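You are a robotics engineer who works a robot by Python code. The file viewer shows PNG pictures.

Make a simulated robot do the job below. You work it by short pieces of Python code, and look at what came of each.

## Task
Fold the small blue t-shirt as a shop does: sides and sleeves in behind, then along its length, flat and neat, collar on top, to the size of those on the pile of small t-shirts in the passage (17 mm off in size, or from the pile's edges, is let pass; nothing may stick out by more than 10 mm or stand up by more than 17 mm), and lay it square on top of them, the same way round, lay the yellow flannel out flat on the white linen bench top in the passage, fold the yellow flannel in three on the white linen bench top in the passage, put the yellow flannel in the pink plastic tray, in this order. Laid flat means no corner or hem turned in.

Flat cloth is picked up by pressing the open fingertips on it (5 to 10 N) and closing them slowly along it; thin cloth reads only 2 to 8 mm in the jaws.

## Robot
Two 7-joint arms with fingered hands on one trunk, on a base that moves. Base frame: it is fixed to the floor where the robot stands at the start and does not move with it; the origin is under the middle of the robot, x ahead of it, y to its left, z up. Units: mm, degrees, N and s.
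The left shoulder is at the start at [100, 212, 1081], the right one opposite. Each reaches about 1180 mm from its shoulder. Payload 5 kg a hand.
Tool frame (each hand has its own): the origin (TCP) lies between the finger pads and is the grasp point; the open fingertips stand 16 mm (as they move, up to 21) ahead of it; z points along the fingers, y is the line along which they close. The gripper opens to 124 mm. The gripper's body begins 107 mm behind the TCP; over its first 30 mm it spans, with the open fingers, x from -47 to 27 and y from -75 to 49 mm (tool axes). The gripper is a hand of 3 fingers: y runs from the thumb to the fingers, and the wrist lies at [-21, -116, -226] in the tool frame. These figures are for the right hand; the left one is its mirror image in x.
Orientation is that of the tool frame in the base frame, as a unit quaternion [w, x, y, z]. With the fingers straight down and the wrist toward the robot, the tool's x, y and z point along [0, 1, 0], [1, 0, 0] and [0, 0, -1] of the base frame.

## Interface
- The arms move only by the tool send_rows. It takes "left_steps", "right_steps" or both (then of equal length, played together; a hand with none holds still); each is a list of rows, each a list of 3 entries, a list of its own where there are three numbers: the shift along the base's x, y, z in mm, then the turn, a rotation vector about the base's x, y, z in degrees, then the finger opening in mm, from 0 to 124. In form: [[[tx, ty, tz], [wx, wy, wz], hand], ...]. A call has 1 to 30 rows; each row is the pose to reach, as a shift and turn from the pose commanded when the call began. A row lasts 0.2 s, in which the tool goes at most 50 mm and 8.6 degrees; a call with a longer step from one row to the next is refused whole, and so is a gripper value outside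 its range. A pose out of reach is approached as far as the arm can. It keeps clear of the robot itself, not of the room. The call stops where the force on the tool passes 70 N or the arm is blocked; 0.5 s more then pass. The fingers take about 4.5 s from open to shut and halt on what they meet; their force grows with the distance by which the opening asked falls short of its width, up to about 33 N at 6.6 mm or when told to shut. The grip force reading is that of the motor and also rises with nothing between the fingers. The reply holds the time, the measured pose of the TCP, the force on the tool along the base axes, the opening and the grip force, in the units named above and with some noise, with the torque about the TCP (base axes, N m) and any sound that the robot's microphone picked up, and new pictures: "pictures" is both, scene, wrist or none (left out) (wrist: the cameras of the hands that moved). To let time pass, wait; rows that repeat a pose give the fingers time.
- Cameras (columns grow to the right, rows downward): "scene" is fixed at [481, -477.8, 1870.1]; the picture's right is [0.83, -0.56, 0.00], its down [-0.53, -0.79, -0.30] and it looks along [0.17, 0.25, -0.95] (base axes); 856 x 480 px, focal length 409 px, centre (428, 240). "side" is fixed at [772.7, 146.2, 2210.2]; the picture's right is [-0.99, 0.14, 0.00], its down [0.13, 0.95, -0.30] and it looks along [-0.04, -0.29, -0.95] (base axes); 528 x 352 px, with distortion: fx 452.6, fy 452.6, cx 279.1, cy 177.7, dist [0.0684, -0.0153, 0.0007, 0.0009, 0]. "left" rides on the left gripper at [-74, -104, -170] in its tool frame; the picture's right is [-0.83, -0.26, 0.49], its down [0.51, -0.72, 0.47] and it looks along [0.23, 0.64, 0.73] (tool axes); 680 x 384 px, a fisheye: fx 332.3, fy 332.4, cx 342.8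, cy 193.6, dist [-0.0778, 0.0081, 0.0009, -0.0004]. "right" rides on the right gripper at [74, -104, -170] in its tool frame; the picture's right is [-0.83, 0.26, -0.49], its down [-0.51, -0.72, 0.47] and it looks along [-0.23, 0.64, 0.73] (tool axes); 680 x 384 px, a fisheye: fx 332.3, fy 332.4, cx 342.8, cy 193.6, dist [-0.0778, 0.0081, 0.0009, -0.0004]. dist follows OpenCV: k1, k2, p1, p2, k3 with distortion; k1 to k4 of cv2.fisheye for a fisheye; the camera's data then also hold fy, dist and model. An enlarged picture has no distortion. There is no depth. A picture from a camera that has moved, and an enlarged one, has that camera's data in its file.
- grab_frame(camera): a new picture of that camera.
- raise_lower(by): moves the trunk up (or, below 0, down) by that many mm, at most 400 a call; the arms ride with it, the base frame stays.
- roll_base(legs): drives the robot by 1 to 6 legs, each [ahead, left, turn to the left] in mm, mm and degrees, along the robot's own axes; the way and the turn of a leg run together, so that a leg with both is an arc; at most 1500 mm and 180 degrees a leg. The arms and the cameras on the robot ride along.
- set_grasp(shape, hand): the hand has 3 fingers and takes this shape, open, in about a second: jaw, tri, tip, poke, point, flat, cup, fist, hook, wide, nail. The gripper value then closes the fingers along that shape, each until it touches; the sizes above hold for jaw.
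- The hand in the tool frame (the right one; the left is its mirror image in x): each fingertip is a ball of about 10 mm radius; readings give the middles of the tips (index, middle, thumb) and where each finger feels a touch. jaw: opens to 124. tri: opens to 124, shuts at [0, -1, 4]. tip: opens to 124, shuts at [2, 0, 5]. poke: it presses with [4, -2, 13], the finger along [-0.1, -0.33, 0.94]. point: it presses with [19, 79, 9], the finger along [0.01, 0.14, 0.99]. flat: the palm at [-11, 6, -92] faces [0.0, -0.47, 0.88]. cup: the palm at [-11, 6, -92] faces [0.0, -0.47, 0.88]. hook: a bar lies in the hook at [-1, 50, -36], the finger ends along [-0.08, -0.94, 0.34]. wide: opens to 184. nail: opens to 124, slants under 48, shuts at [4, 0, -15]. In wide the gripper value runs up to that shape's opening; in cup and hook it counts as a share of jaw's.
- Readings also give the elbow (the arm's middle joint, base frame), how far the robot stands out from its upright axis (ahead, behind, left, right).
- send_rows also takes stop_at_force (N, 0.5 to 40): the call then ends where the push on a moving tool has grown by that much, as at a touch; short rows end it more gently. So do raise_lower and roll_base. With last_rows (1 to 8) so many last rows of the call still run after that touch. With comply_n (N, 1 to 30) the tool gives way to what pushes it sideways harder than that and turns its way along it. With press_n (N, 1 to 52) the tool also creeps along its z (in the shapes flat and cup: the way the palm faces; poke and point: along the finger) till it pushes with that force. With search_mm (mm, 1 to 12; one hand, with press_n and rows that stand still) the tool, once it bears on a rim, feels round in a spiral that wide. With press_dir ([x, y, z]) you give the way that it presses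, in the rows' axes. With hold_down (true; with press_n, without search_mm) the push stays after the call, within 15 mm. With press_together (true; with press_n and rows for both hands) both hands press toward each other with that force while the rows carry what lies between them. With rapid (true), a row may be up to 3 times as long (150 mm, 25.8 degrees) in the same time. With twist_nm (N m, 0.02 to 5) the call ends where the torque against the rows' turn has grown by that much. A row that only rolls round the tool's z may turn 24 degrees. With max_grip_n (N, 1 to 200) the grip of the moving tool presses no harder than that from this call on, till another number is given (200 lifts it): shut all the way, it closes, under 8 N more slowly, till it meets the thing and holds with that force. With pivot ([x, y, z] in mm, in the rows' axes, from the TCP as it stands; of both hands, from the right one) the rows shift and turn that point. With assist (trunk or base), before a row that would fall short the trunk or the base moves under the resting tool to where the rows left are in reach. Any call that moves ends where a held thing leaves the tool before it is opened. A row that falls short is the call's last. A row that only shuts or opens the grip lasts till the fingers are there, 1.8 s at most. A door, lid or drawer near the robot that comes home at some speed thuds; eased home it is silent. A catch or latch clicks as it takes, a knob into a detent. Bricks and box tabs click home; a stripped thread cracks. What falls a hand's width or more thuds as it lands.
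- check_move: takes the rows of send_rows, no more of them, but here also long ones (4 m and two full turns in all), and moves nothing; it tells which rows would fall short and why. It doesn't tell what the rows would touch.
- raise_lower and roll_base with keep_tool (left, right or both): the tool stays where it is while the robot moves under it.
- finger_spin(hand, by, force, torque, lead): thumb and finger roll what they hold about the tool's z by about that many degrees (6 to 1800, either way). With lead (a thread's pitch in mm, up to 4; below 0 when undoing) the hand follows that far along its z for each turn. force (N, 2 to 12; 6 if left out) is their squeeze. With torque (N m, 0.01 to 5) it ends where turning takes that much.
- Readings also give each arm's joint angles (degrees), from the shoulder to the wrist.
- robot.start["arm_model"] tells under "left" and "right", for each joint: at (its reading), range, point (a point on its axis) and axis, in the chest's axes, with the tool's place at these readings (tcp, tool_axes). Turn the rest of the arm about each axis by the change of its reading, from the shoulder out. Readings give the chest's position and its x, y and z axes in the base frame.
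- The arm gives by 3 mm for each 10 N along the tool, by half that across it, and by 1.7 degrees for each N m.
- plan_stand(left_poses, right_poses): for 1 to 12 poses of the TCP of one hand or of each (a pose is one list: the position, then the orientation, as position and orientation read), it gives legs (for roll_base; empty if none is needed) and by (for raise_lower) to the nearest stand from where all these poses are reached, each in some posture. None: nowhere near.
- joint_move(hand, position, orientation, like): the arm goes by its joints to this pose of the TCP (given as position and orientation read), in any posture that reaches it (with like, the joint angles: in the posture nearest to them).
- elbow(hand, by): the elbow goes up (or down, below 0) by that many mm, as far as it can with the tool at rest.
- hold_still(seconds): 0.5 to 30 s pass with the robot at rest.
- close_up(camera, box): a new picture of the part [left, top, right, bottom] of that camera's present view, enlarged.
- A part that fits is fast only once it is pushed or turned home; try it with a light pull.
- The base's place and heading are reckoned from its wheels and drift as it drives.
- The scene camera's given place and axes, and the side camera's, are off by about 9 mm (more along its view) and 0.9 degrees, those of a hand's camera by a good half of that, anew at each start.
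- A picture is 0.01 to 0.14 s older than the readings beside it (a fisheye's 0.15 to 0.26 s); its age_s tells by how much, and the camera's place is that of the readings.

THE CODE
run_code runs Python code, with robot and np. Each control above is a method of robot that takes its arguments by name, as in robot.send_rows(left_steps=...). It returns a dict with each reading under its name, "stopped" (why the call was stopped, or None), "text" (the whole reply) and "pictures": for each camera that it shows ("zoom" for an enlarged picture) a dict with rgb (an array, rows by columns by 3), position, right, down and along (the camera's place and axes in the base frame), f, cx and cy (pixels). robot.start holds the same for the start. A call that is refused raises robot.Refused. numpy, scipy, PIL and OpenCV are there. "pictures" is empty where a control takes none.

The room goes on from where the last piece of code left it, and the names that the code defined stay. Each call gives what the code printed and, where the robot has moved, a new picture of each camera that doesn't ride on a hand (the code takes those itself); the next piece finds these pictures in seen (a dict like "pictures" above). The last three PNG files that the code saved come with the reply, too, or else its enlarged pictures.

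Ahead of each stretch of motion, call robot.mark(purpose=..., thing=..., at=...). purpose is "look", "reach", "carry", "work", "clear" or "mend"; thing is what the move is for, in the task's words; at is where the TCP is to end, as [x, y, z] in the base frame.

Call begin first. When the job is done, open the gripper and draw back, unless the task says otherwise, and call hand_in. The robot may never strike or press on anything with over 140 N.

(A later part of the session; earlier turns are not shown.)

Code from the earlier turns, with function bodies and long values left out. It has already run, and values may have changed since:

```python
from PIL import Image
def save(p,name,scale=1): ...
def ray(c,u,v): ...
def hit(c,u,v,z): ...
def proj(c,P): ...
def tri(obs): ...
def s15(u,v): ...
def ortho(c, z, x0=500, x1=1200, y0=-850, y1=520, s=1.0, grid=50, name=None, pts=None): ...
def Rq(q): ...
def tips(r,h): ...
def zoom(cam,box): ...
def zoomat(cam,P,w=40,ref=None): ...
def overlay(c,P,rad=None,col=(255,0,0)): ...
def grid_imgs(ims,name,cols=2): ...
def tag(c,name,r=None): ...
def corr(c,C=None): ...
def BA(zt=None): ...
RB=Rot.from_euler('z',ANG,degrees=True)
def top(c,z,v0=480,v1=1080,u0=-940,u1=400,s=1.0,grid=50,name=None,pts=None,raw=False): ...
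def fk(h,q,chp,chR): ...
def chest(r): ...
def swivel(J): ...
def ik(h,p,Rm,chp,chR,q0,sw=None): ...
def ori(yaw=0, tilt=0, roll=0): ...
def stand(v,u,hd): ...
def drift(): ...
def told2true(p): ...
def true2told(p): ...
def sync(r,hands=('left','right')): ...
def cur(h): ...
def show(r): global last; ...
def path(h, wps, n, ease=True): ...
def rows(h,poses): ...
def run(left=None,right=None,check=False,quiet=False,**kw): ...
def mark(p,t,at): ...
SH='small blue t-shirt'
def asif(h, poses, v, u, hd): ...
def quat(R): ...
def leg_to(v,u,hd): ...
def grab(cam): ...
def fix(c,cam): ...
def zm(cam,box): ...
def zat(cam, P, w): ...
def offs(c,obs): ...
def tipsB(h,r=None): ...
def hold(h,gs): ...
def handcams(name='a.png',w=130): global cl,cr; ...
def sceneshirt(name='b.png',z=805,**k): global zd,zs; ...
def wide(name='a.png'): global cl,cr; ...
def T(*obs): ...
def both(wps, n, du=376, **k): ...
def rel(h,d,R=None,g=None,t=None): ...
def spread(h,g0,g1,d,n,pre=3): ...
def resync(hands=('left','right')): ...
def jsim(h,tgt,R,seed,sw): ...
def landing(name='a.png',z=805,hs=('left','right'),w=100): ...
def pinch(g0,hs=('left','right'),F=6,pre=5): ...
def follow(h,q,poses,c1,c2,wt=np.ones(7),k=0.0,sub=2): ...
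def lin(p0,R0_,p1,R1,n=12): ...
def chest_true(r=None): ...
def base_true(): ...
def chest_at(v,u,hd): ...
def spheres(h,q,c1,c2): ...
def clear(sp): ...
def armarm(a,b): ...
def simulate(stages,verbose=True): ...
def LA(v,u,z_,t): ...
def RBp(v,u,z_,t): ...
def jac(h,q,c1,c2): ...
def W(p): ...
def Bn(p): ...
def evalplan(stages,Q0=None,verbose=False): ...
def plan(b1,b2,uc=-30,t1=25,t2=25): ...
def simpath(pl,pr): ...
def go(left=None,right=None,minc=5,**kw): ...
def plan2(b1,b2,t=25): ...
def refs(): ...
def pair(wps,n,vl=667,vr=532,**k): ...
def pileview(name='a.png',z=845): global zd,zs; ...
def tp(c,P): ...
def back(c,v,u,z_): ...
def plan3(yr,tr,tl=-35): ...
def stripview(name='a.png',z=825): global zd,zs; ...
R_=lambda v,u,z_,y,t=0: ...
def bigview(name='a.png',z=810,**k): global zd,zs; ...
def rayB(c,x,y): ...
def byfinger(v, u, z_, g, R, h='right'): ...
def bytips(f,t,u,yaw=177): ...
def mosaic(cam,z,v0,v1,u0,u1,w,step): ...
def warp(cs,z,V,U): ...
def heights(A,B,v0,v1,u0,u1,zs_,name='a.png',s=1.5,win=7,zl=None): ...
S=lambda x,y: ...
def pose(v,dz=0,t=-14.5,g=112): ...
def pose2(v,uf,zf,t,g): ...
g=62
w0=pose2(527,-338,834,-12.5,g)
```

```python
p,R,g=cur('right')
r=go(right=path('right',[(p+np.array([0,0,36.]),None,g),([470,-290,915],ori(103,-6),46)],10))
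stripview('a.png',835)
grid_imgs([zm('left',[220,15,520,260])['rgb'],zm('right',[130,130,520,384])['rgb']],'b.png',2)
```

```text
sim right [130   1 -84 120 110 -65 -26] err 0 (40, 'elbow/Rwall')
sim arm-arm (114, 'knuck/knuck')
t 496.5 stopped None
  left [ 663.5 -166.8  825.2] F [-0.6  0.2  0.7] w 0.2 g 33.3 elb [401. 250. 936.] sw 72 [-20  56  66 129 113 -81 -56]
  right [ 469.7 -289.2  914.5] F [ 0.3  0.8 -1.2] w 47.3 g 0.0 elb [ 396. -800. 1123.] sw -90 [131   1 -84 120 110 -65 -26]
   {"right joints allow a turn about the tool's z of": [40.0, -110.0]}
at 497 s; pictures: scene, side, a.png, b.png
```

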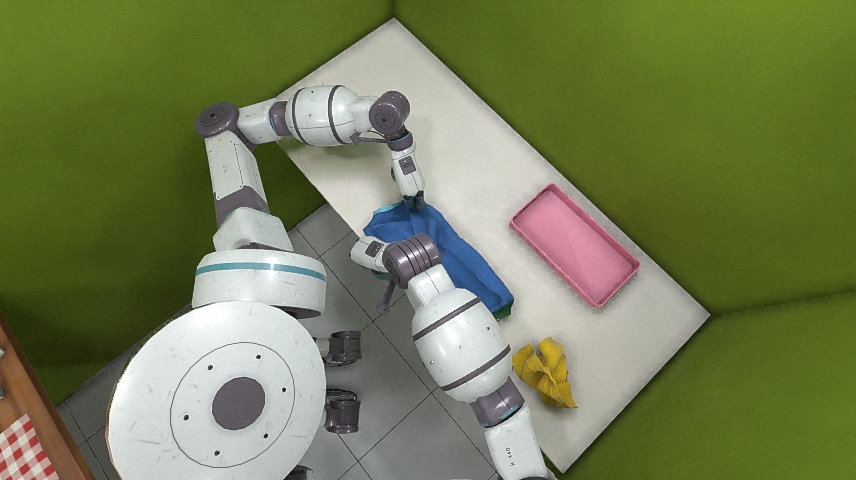

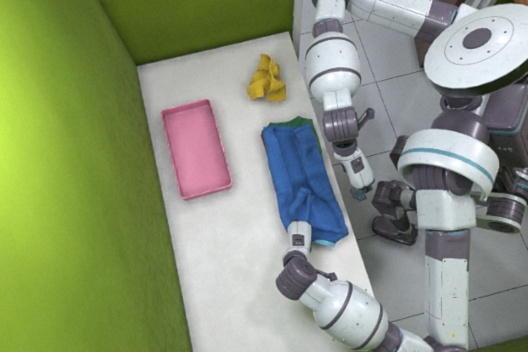

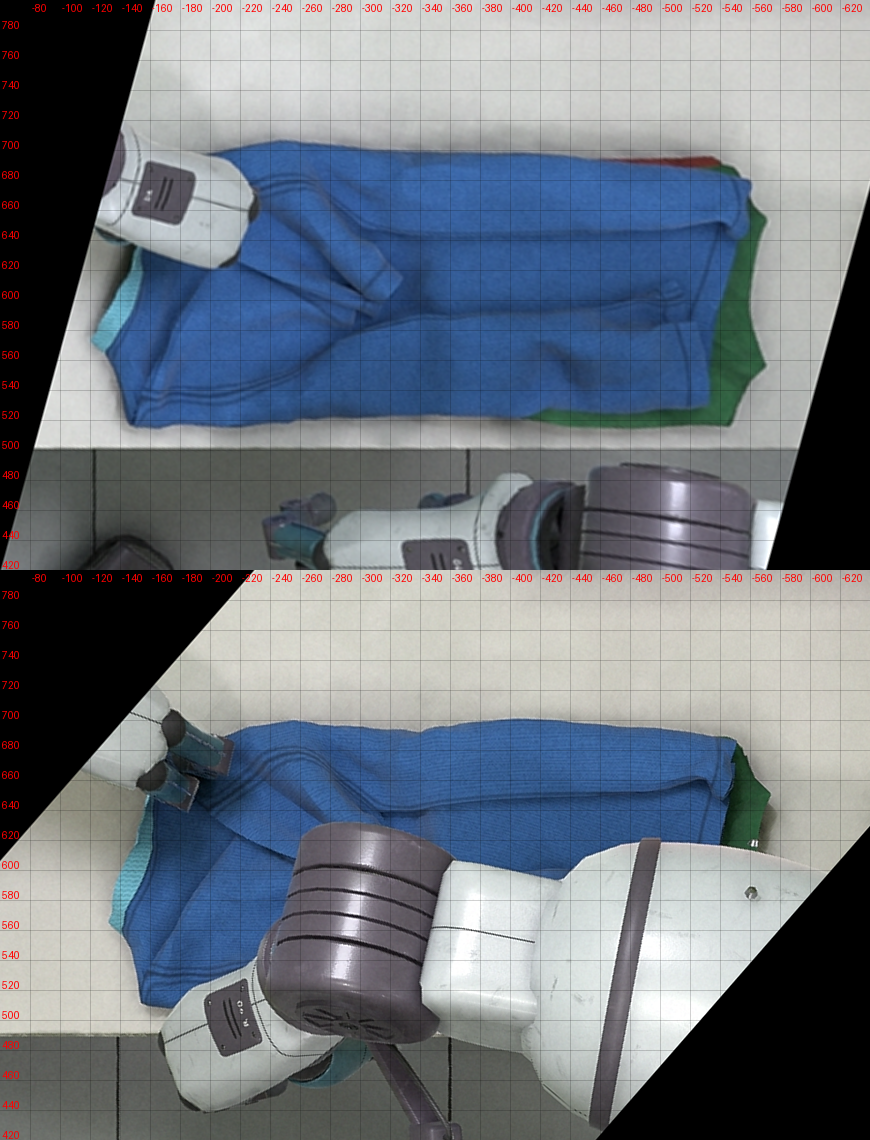

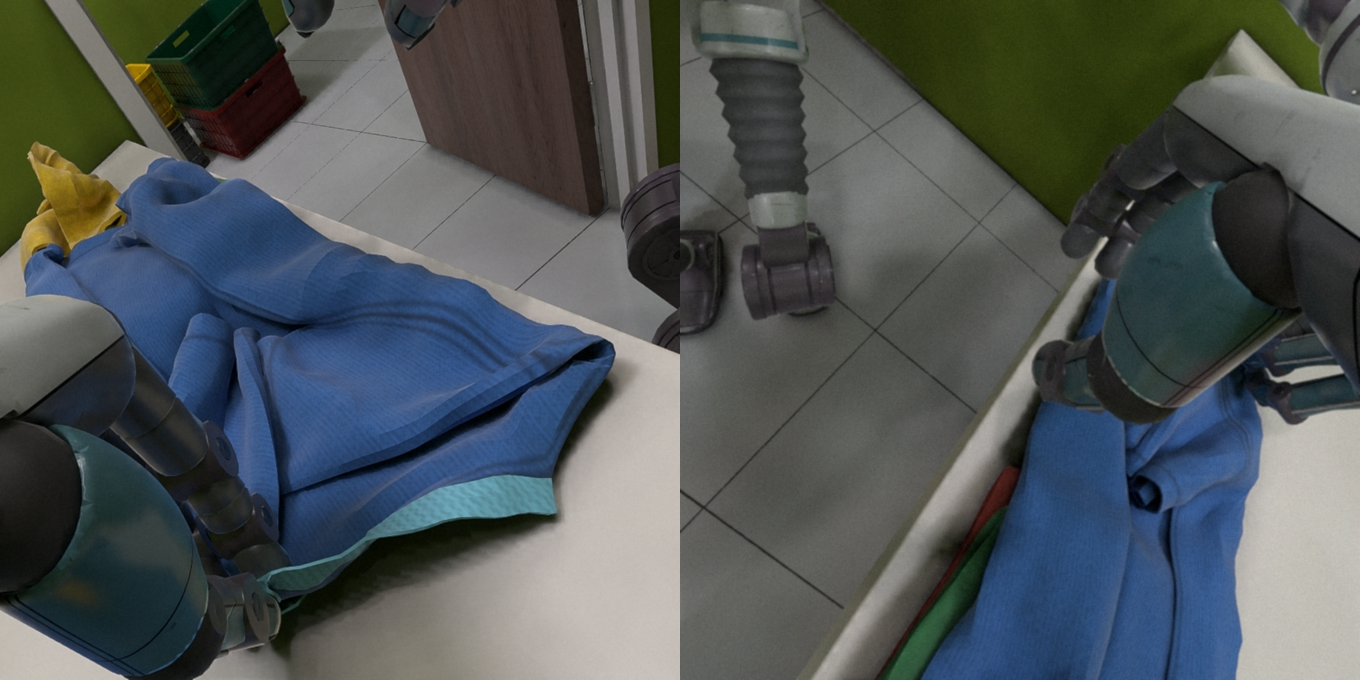

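```python
mark('mend',SH,[618,-305,866])
r=go(right=path('right',[([570,-305,905],ori(122,-3),36),([618,-305,868],ori(135,0),32)],10))
print(tipsB('right'))
z3=zm('right',[200,110,480,384]);z2=zat('side',[610,-300,825],40);z4=zm('left',[260,80,400,220])
k2=dict(v0=540,v1=700,u0=-380,u1=-220,s=3,grid=20,pts=tipsB('right'))
grid_imgs([top(z,zz,**k2) for zz in (820,835) for z in (z2,z3,z4)],'a.png',3)
Image.fromarray(z3['rgb']).save('b.png')
```

```text
sim right [121 -11 -84  87 121 -89 -76] err 0 (54, 'elbow/Rwall')
sim arm-arm (57, 'knuck/knuck')
t 499.1 stopped None
  left [ 663.5 -166.8  825.2] F [-0.3  0.2  0.8] w 0.2 g 33.0 elb [401. 250. 937.] sw 72 [-20  56  66 129 113 -81 -56]
  right [ 618.3 -305.1  868.4] F [-0.5  0.4 -1.2] w 32.9 g 0.0 elb [ 444. -722. 1068.] sw -86 [124 -10 -87  87 124 -86 -78]
   {"right joints allow a turn about the tool's z of": [220.0, -60.0]}
[[ 594.54621911 -292.77180772  862.48723632]
 [ 610.99707178 -274.73362112  865.34962529]
 [ 637.39205421 -323.96931685  864.2955057 ]]
at 499 s; pictures: scene, side, a.png, b.png
```

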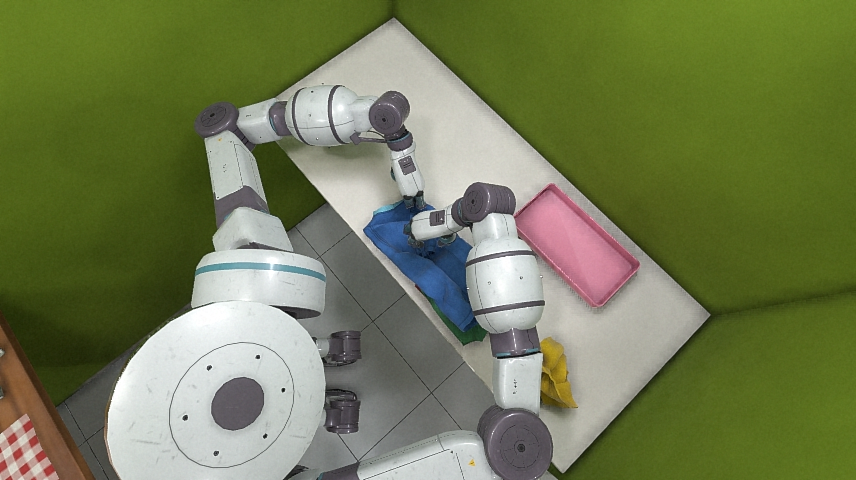

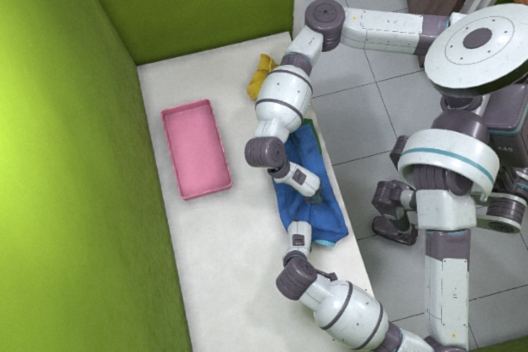

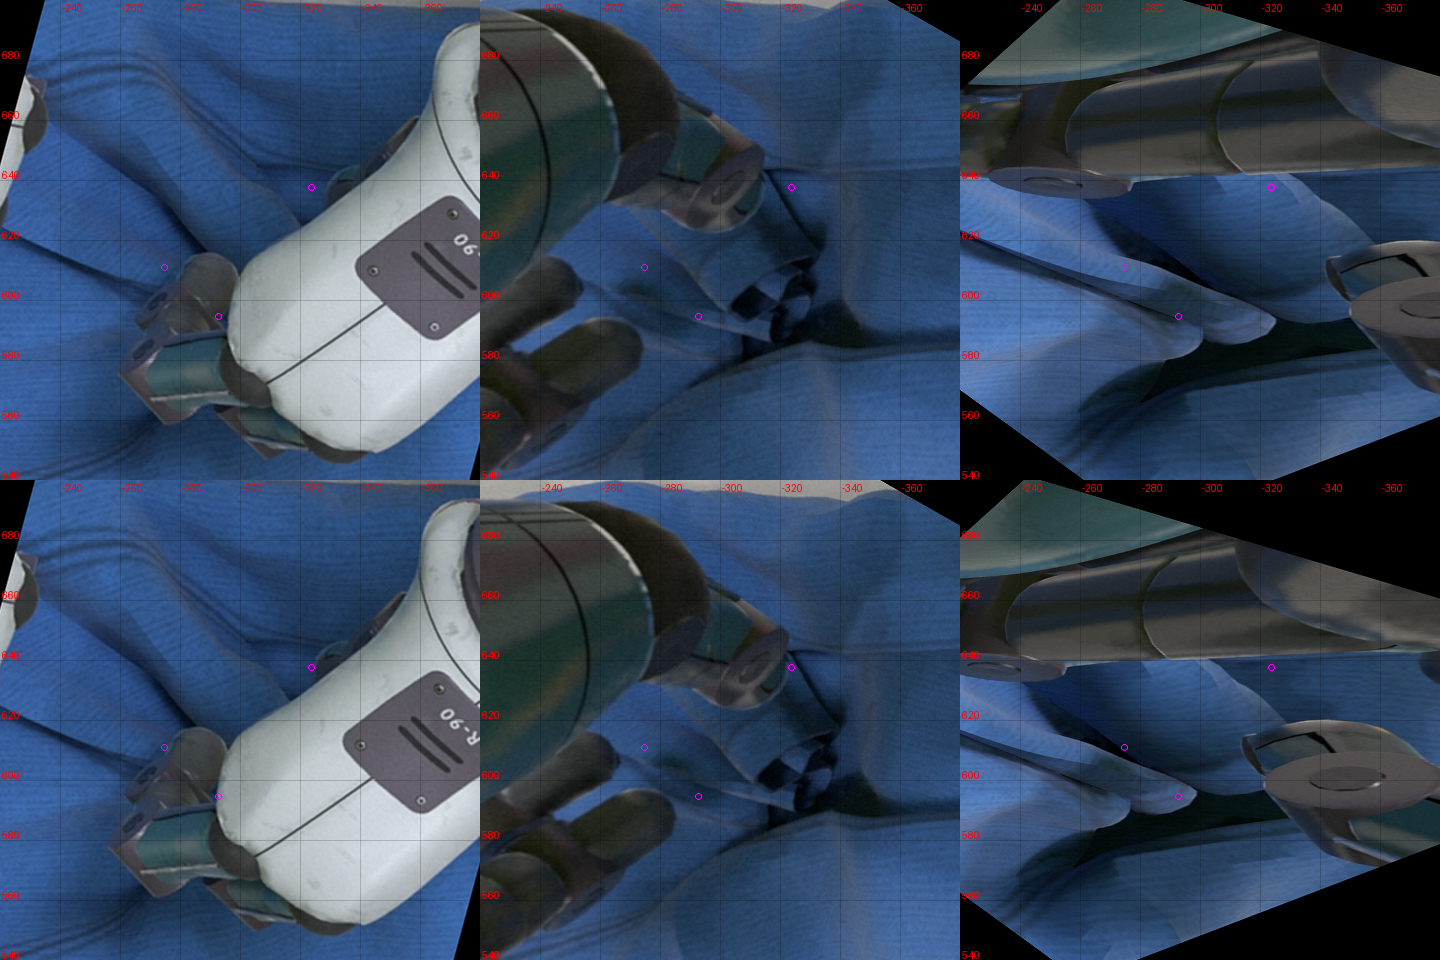

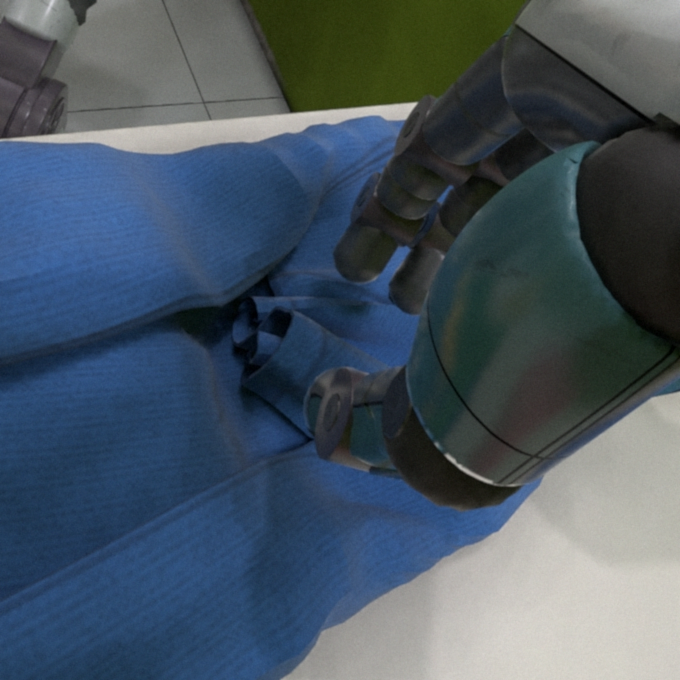

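```python
R=ori(135,0)
p=np.array([621,-304,831.])
r=go(right=path('right',[(p,R,32)],4)+[(p,R,x) for x in (26,20,14,8,2,0,0)])
r=go(right=path('right',[([605,-295,852],ori(130,0),0),([575,-272,850],ori(124,0),0),([560,-262,840],ori(120,0),0)],9))
stripview('a.png',825)
grid_imgs([zm('right',[130,60,480,384])['rgb'],zm('left',[230,10,560,340])['rgb']],'b.png',2)
```

```text
sim right [122 -11 -89  86 122 -84 -80] err 0 (56, 'thumb/pile')
sim arm-arm (48, 'knuck/knuck')
t 502.4 stopped None
  left [ 663.4 -167.   825.3] F [-0.4 -0.   0.6] w 0.2 g 33.3 elb [401. 250. 935.] sw 72 [-20  56  66 129 113 -81 -56]
  right [ 620.2 -304.6  830.5] F [-0.3  0.5 -1.3] w 6.8 g 33.5 elb [ 444. -721. 1048.] sw -86 [122 -10 -89  86 122 -84 -80]
   {'left_mean force': [-0.36, 0.03, 0.63], 'right_mean force': [-0.35, 0.38, -1.33], "right joints allow a turn about the tool's z of": [210.0, -60.0]}
sim right [124  -7 -90 100 119 -69 -58] err 0 (62, 'thumb/pile')
sim arm-arm (49, 'knuck/knuck')
t 504.9 stopped None
  left [ 663.4 -167.   825.2] F [-0.6 -0.   1. ] w 0.2 g 32.8 elb [400. 250. 937.] sw 72 [-20  56  65 129 113 -81 -56]
  right [ 560.9 -262.2  840.4] F [ 0.2  0.5 -1.3] w 5.3 g 32.9 elb [ 432. -744. 1062.] sw -88 [124  -7 -90 100 118 -70 -59]
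   {"right joints allow a turn about the tool's z of": [170.0, -70.0]}
at 506 s; pictures: scene, side, a.png, b.png
```

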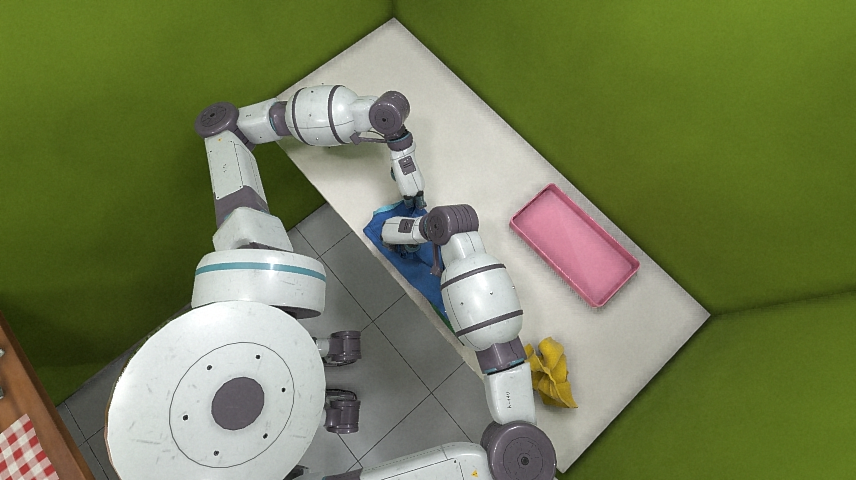

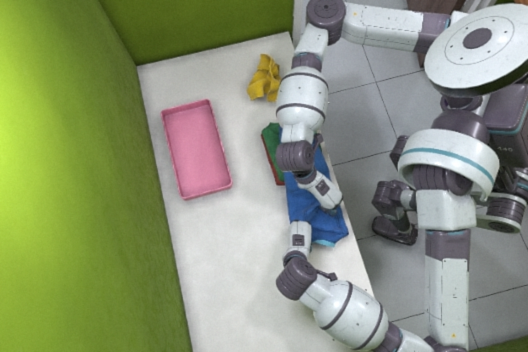

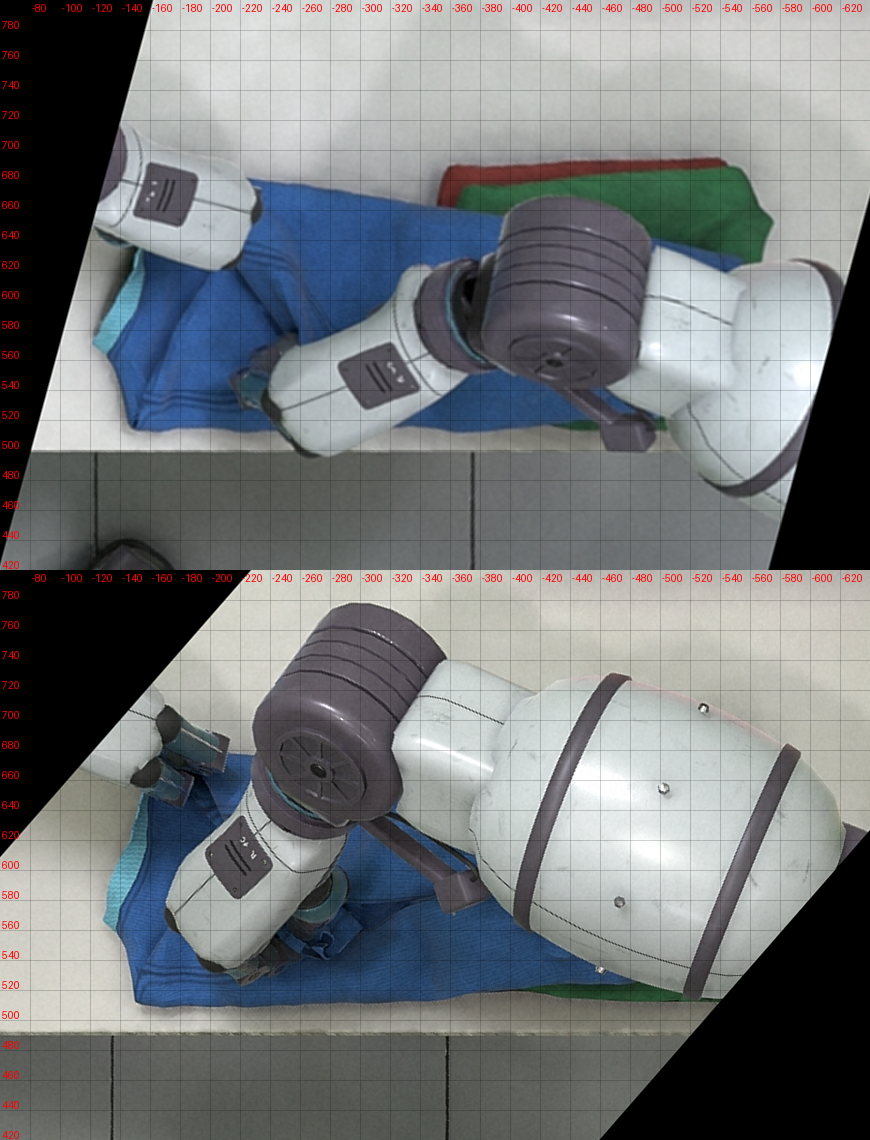

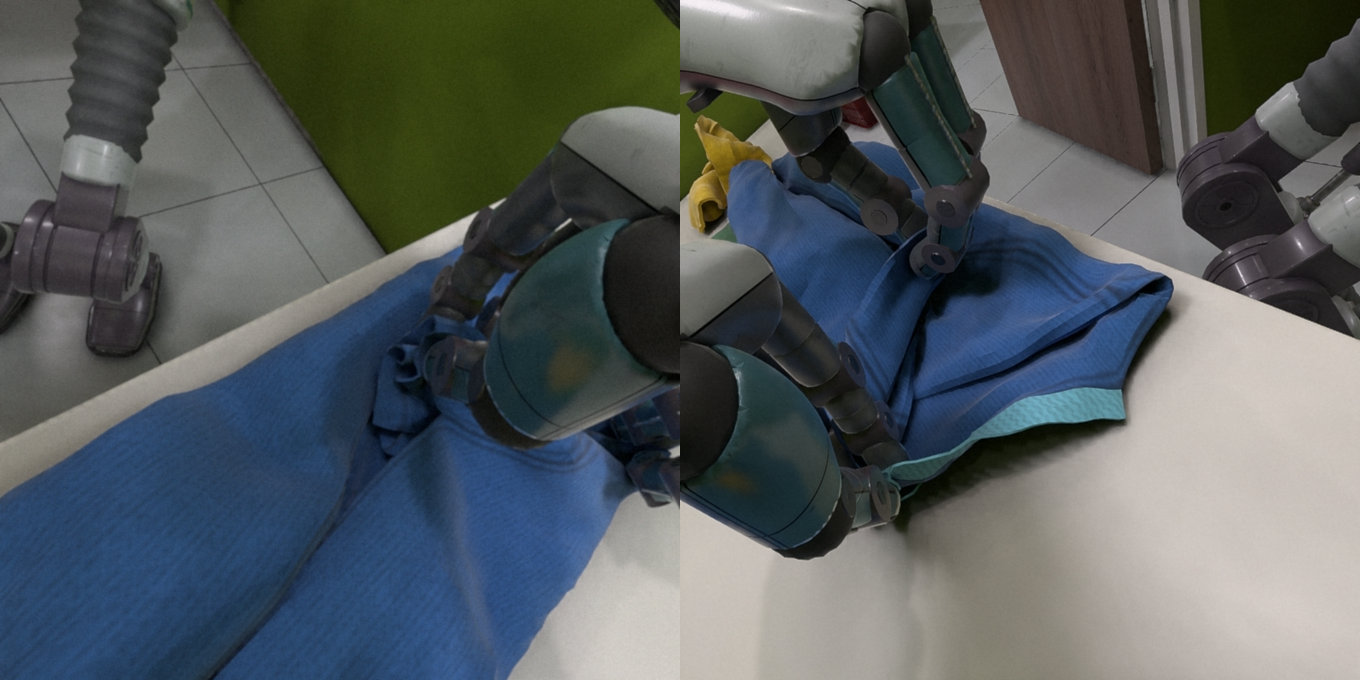

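```python
r=go(right=path('right',[([594,-290,843],ori(131,0),0)],7))
stripview('a.png',835)
grid_imgs([zm('right',[130,60,480,384])['rgb'],zm('left',[230,10,560,340])['rgb']],'b.png',2)
```

```text
sim right [123  -9 -89  92 122 -80 -73] err 0 (69, 'thumb/pile')
sim arm-arm (50, 'knuck/knuck')
t 511.1 stopped None
  left [ 663.4 -167.   825.3] F [-0.4  0.3  1. ] w 0.2 g 32.7 elb [401. 250. 936.] sw 72 [-20  56  66 129 113 -81 -56]
  right [ 593.8 -290.1  842.5] F [-0.5  0.3 -1.1] w 5.3 g 33.3 elb [ 439. -731. 1055.] sw -86 [123  -9 -88  92 122 -80 -73]
   {"right joints allow a turn about the tool's z of": [200.0, -70.0]}
at 511 s; pictures: scene, side, a.png, b.png
```

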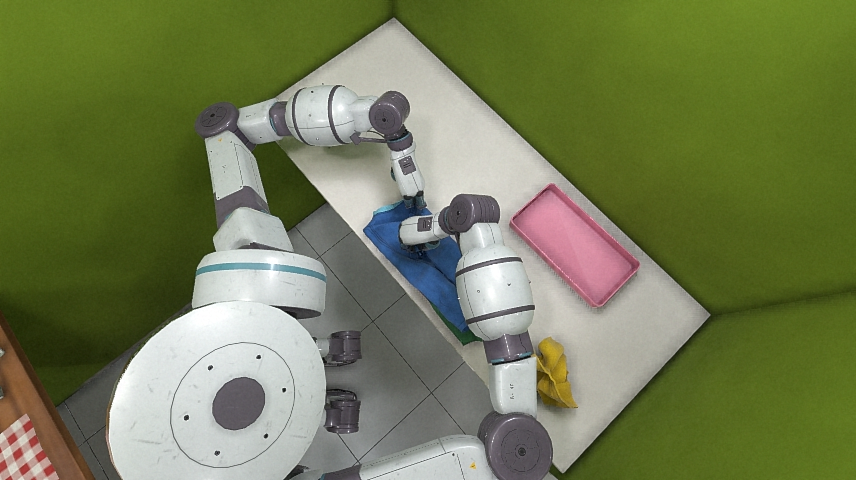

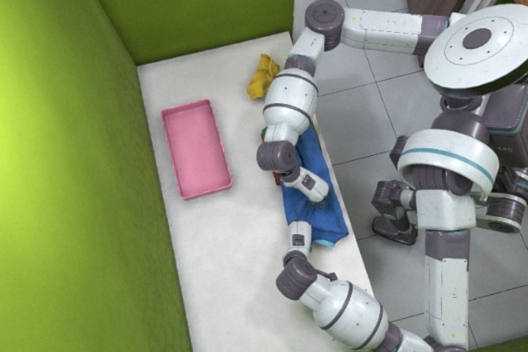

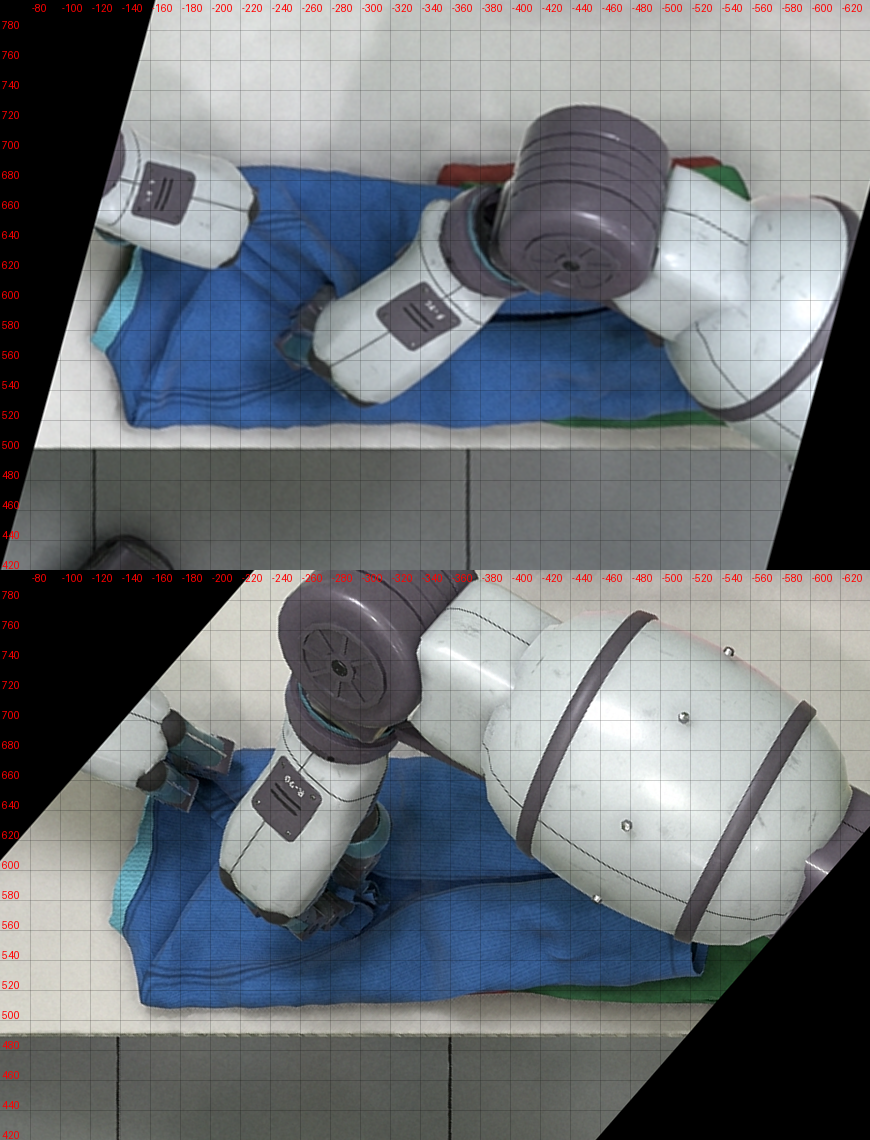

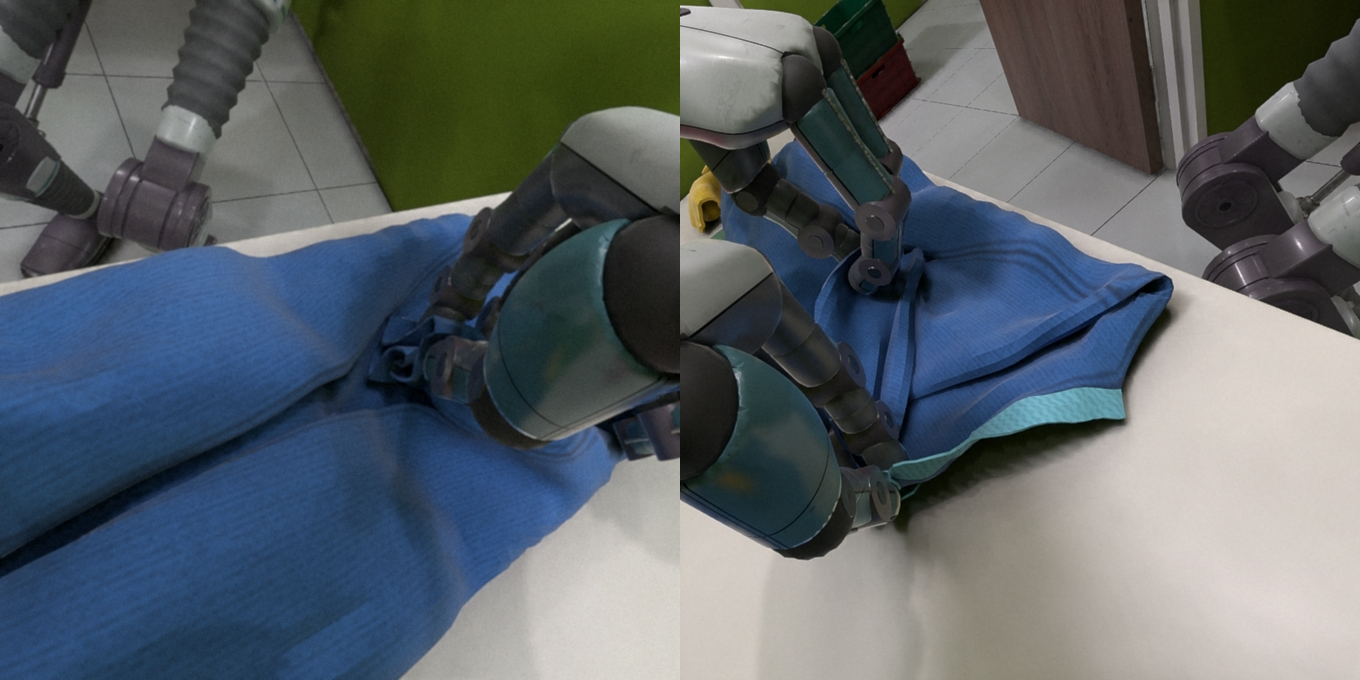

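```python
p,R,g=cur('right');d=np.array([np.cos(np.radians(131)),np.sin(np.radians(131)),0])
p1=p+np.array([5,-5,-7.])
r=go(right=path('right',[(p1,R,0)],2)+[(p1+d*10*x/42,R,x) for x in (7,14,21,28,35,42,44)])
mark('mend',SH,[470,-450,925])
r=go(right=path('right',[([590,-290,885],None,44),([470,-440,925],ori(100,-10),14)],11))
stripview('a.png',838)
grid_imgs([zm('right',[130,60,480,384])['rgb'],zm('left',[220,10,540,290])['rgb']],'b.png',2)
```

```text
sim right [123  -9 -89  92 121 -79 -73] err 0 (61, 'thumb/pile')
sim arm-arm (49, 'knuck/knuck')
t 513.5 stopped None
  left [ 663.4 -167.   825.2] F [-0.2  0.4  0.8] w 0.2 g 32.9 elb [401. 250. 936.] sw 72 [-20  56  66 129 113 -81 -56]
  right [ 591.6 -287.   836.1] F [-0.4  0.2 -0.9] w 41.6 g 0.0 elb [ 439. -729. 1049.] sw -86 [123  -9 -89  92 121 -80 -73]
   {"right joints allow a turn about the tool's z of": [200.0, -60.0]}
sim right [136  18 -87 123 117 -68 -37] err 0 (43, 'elbow/Rwall')
sim arm-arm (52, 'knuck/knuck')
t 517.0 stopped None
  left [ 663.5 -167.   825.2] F [-0.5  0.2  0.5] w 0.2 g 33.0 elb [400. 249. 939.] sw 72 [-20  56  65 129 113 -80 -56]
  right [ 470.2 -440.1  924.4] F [ 0.   0.9 -1.3] w 13.7 g 0.0 elb [ 291. -898. 1162.] sw -95 [136  18 -87 123 117 -68 -38]
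   {"right joints allow a turn about the tool's z of": [180.0, -160.0]}
at 518 s; pictures: scene, side, a.png, b.png
```

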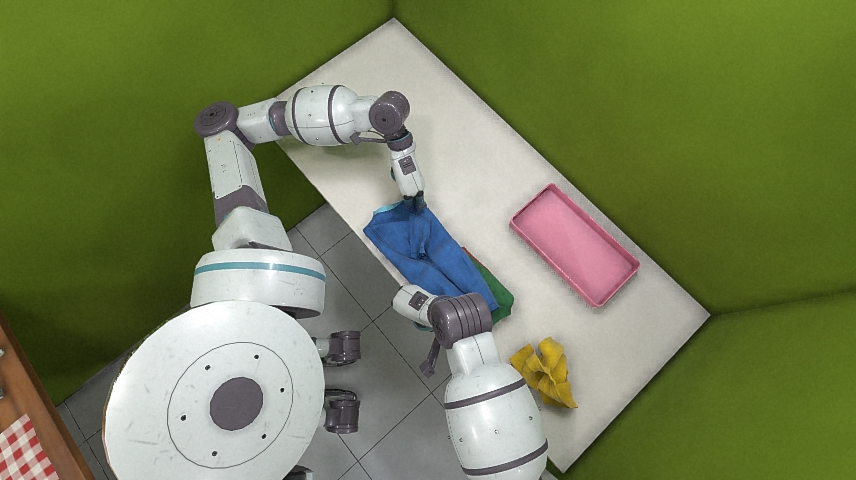

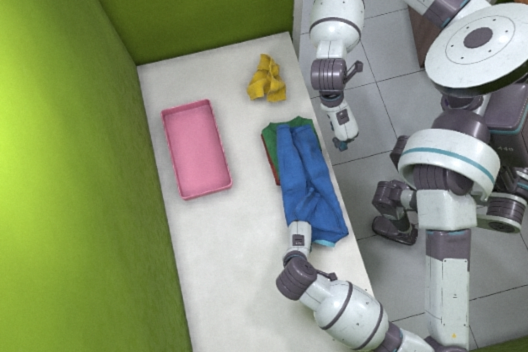

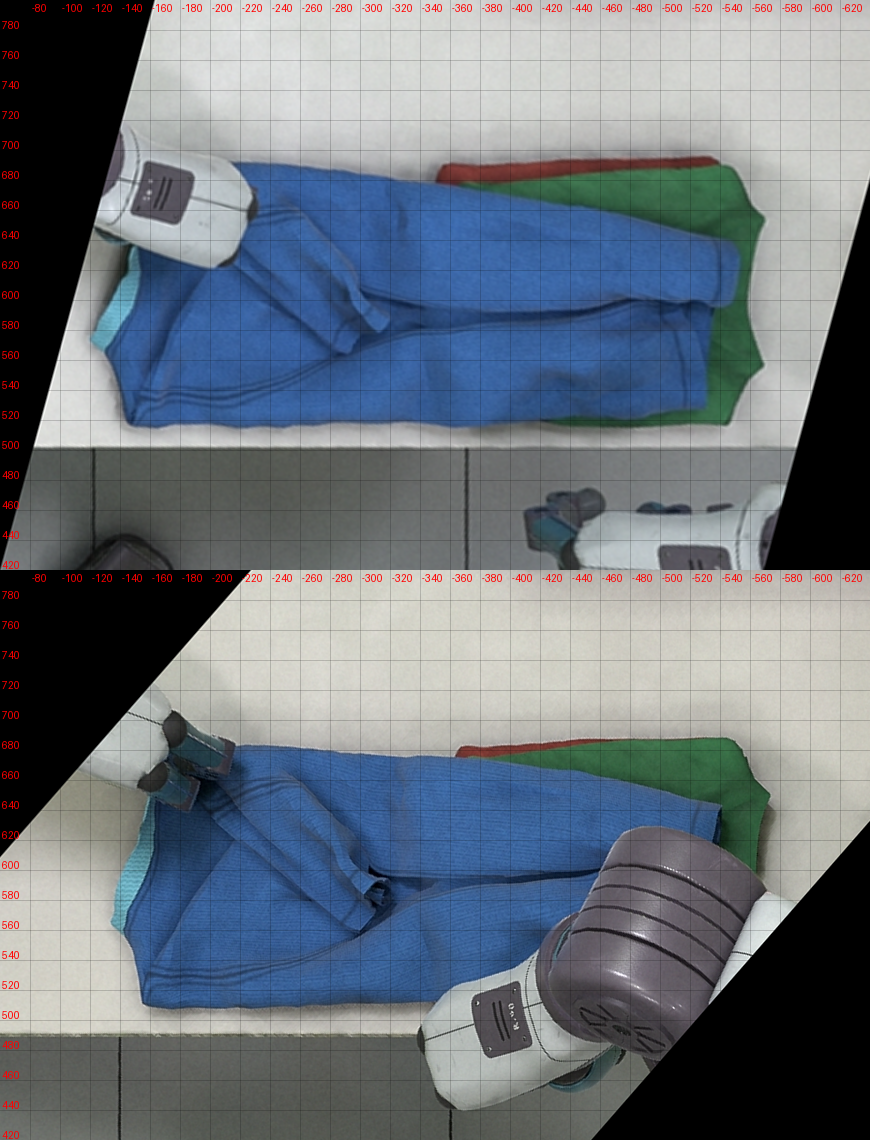

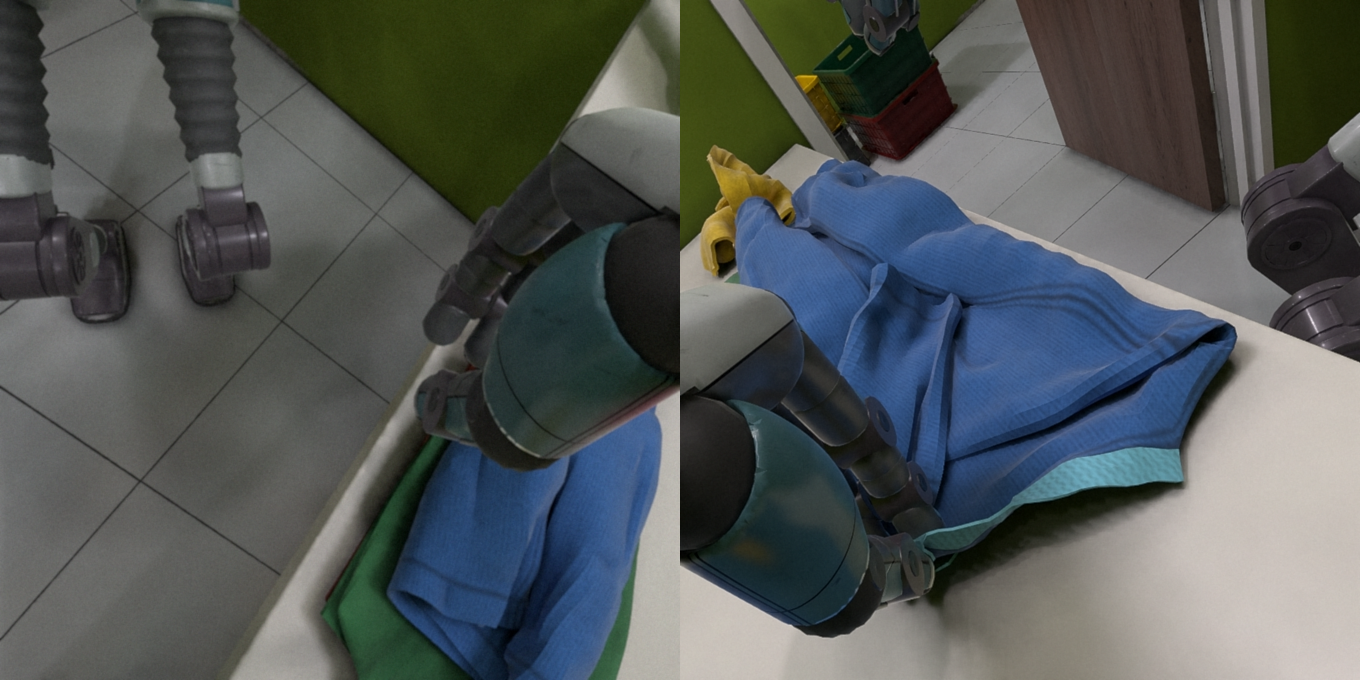

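```python
mark('mend',SH,[665,-480,860])
def two(f,t):
    # pose from finger-mid and thumb tip centres (bench)
    f=np.array(f,float);t=np.array(t,float);d=f-t;L=np.linalg.norm(d);yaw=np.degrees(np.arctan2(d[1],d[0]));tilt=np.degrees(np.arcsin(d[2]/L))+np.degrees(np.arctan2(3,L))
    R=ori(yaw,tilt);zb=RB.inv().apply(R.apply([0,0,1]))
    return ((f+t)/2-3.5*zb,R,max(0,L-20))
wp=[two([606,-440,905],[602,-516,907]),two([618,-440,874],[612,-516,876]),two([630,-440,857],[628,-516,857]),two([660,-442,855],[676,-517,855])]
r=go(right=path('right',[([560,-465,925],ori(92,-5),50)]+wp[:2],11))
r=go(right=path('right',wp[2:],12,ease=False))
print(tipsB('right'))
stripview('a.png',840)
grid_imgs([zm('right',[130,60,480,384])['rgb'],zm('left',[220,10,400,160])['rgb']],'b.png',2)
```

```text
sim right [127  17 -88 104 116 -63 -44] err 0 (36, 'fore0/Rwall')
sim arm-arm (221, 'knuck/knuck')
t 520.6 stopped None
  left [ 663.4 -166.9  825.3] F [-0.6  0.2  0.2] w 0.2 g 32.5 elb [401. 250. 936.] sw 72 [-20  56  66 129 113 -81 -56]
  right [ 614.8 -478.3  878.8] F [-0.6  0.2 -0.8] w 55.3 g 0.0 elb [ 302. -898. 1089.] sw -89 [127  17 -88 104 116 -63 -44]
   {"right joints allow a turn about the tool's z of": [190.0, -140.0]}
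sim right [123   9 -86  89 122 -75 -66] err 0 (35, 'fore0/Rwall')
sim arm-arm (217, 'knuck/knuck')
t 524.0 stopped None
  left [ 663.4 -167.   825.2] F [-0.6  0.4  0.5] w 0.2 g 32.6 elb [400. 250. 937.] sw 72 [-20  56  66 129 113 -81 -56]
  right [ 668.6 -479.   858.6] F [-0.5 -0.1 -1. ] w 55.3 g 0.1 elb [ 355. -851. 1058.] sw -86 [123   9 -86  88 122 -75 -66]
   {"right joints allow a turn about the tool's z of": [220.0, -120.0]}
[[ 653.13024855 -442.96558969  854.57176032]
 [ 675.94910254 -437.78491794  855.53120946]
 [ 676.98874841 -516.79250231  852.99729003]]
at 524 s; pictures: scene, side, a.png, b.png
```

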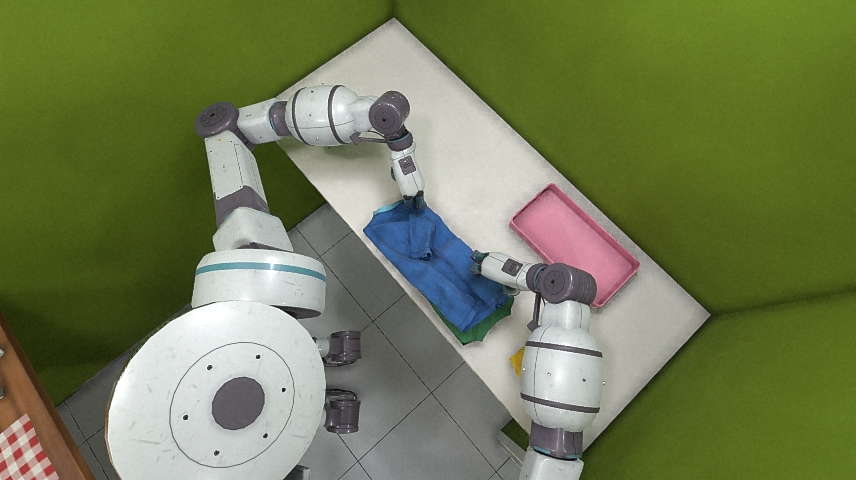

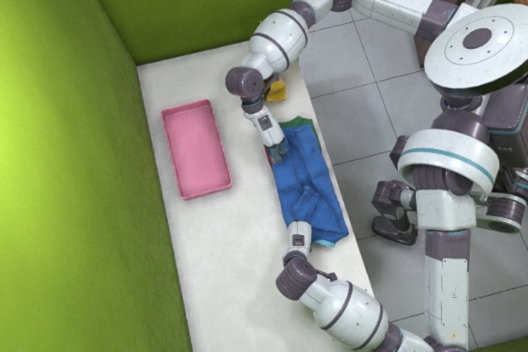

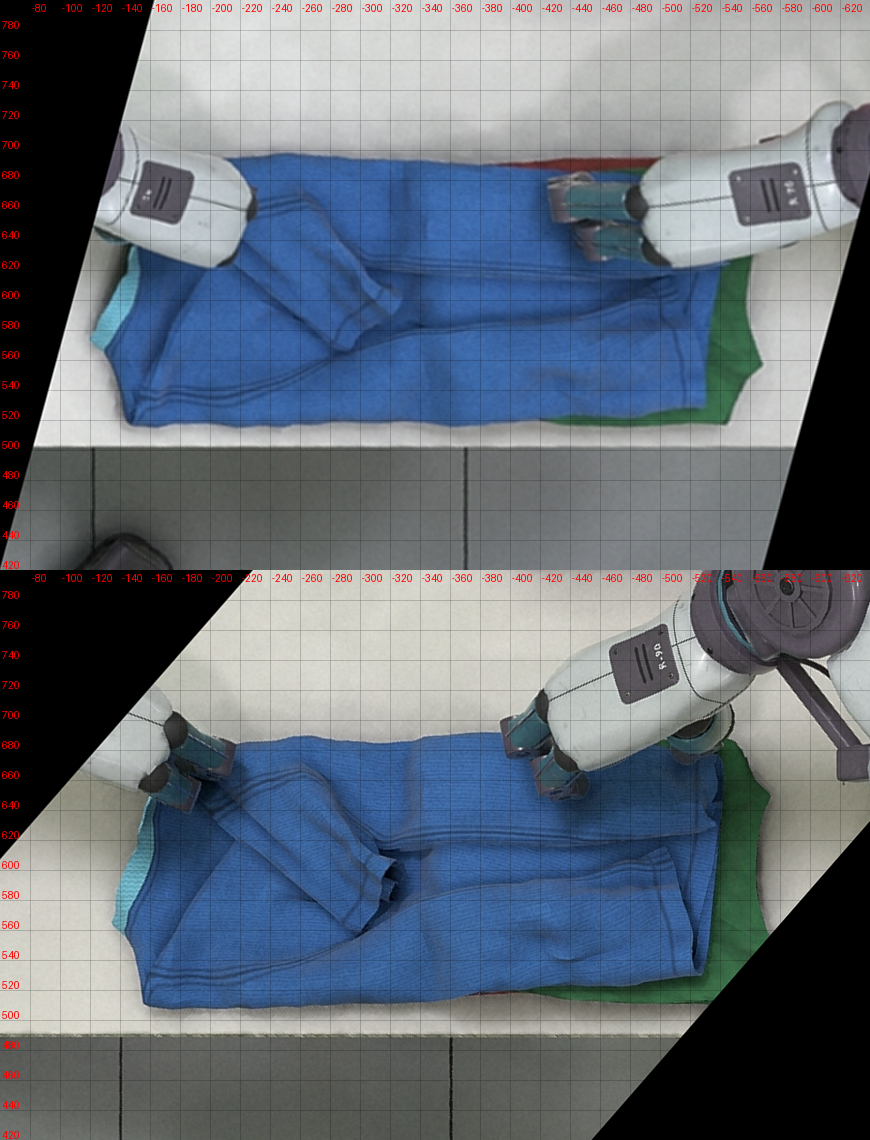

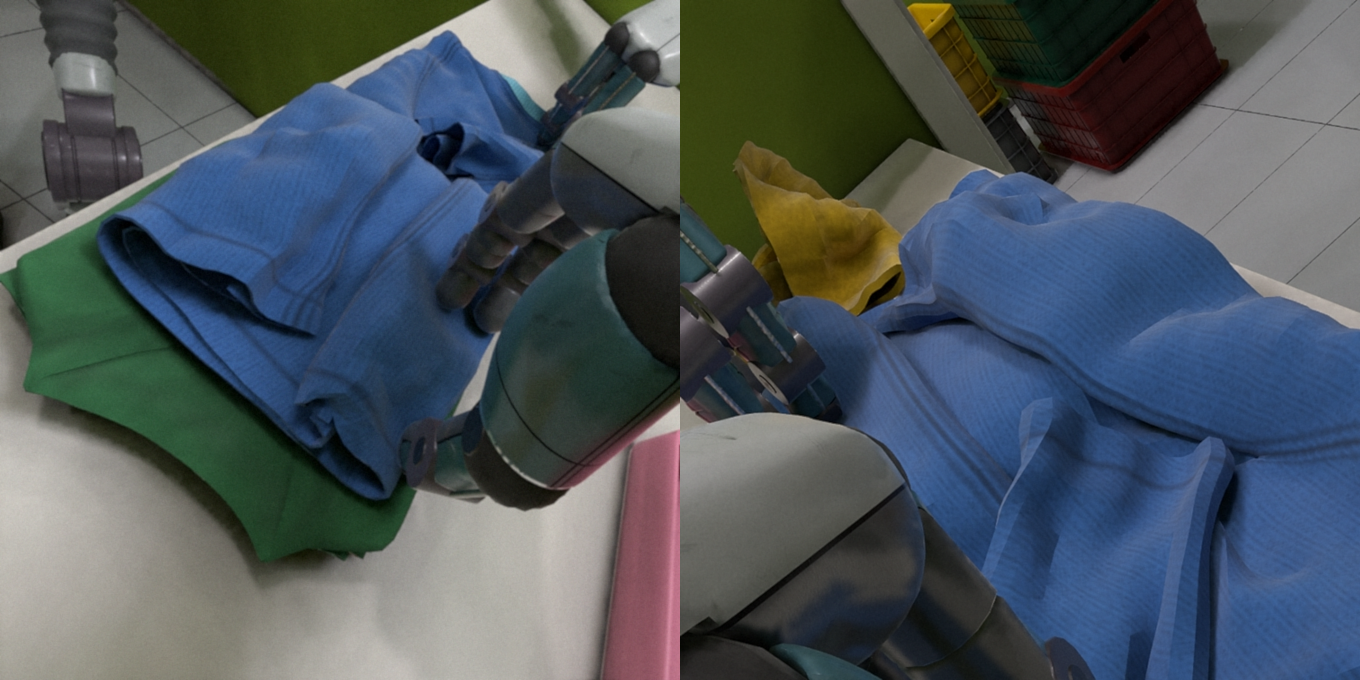

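```python
mark('mend',SH,[562,-520,850])
p,R,g=cur('right')
r=go(right=path('right',[(p+np.array([0,0,34.]),None,45),([570,-488,895],ori(95,-6),14),([560,-488,868],ori(92,-4),12),([560,-490,850],ori(92,-4),12)],14))
print(tipsB('right'))
pl0=cur('left')[0]
r=go(right=path('right',[([563,-519,849],None,12)],9),left=path('left',[(pl0+np.array([-1,-13,0]),None,0)],9))
stripview('a.png',840)
grid_imgs([zm('right',[130,60,480,384])['rgb'],zm('left',[220,10,540,290])['rgb']],'b.png',2)
```

```text
sim right [127  20 -91 111 114 -65 -46] err 0 (41, 'elbow/Rwall')
sim arm-arm (218, 'knuck/knuck')
t 527.3 stopped None
  left [ 663.3 -166.9  825.3] F [-0.3  0.3  0.8] w 0.2 g 33.1 elb [400. 250. 937.] sw 72 [-20  56  66 129 113 -81 -56]
  right [ 559.2 -490.2  849.9] F [-0.7 -0.  -0.8] w 12.7 g 0.0 elb [ 283. -912. 1090.] sw -91 [128  20 -91 112 113 -65 -46]
   {"right joints allow a turn about the tool's z of": [200.0, -150.0]}
[[ 550.46268993 -476.42545568  843.35949402]
 [ 574.53098339 -475.16422669  844.37268271]
 [ 559.70667093 -507.64515909  847.95720368]]
sim left [-20  57  64 129 113 -79 -55] err 0 (46, 'elbow/Lwall')
sim right [127  22 -91 110 115 -66 -49] err 0 (33, 'barrel/Rwall')
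sim arm-arm (236, 'knuck/knuck')
t 529.6 stopped None
  left [ 662.7 -180.1  825.7] F [-0.4  0.5  0.4] w 0.2 g 33.0 elb [410. 247. 940.] sw 73 [-20  57  64 129 113 -79 -55]
  right [ 563.2 -518.7  849.2] F [-0.4  0.9 -0.9] w 13.5 g 0.0 elb [ 268. -922. 1084.] sw -90 [127  22 -90 110 114 -67 -49]
   {"left joints allow a turn about the tool's z of": [120.0, -50.0], "right joints allow a turn about the tool's z of": [190.0, -140.0]}
at 530 s; pictures: scene, side, a.png, b.png
```

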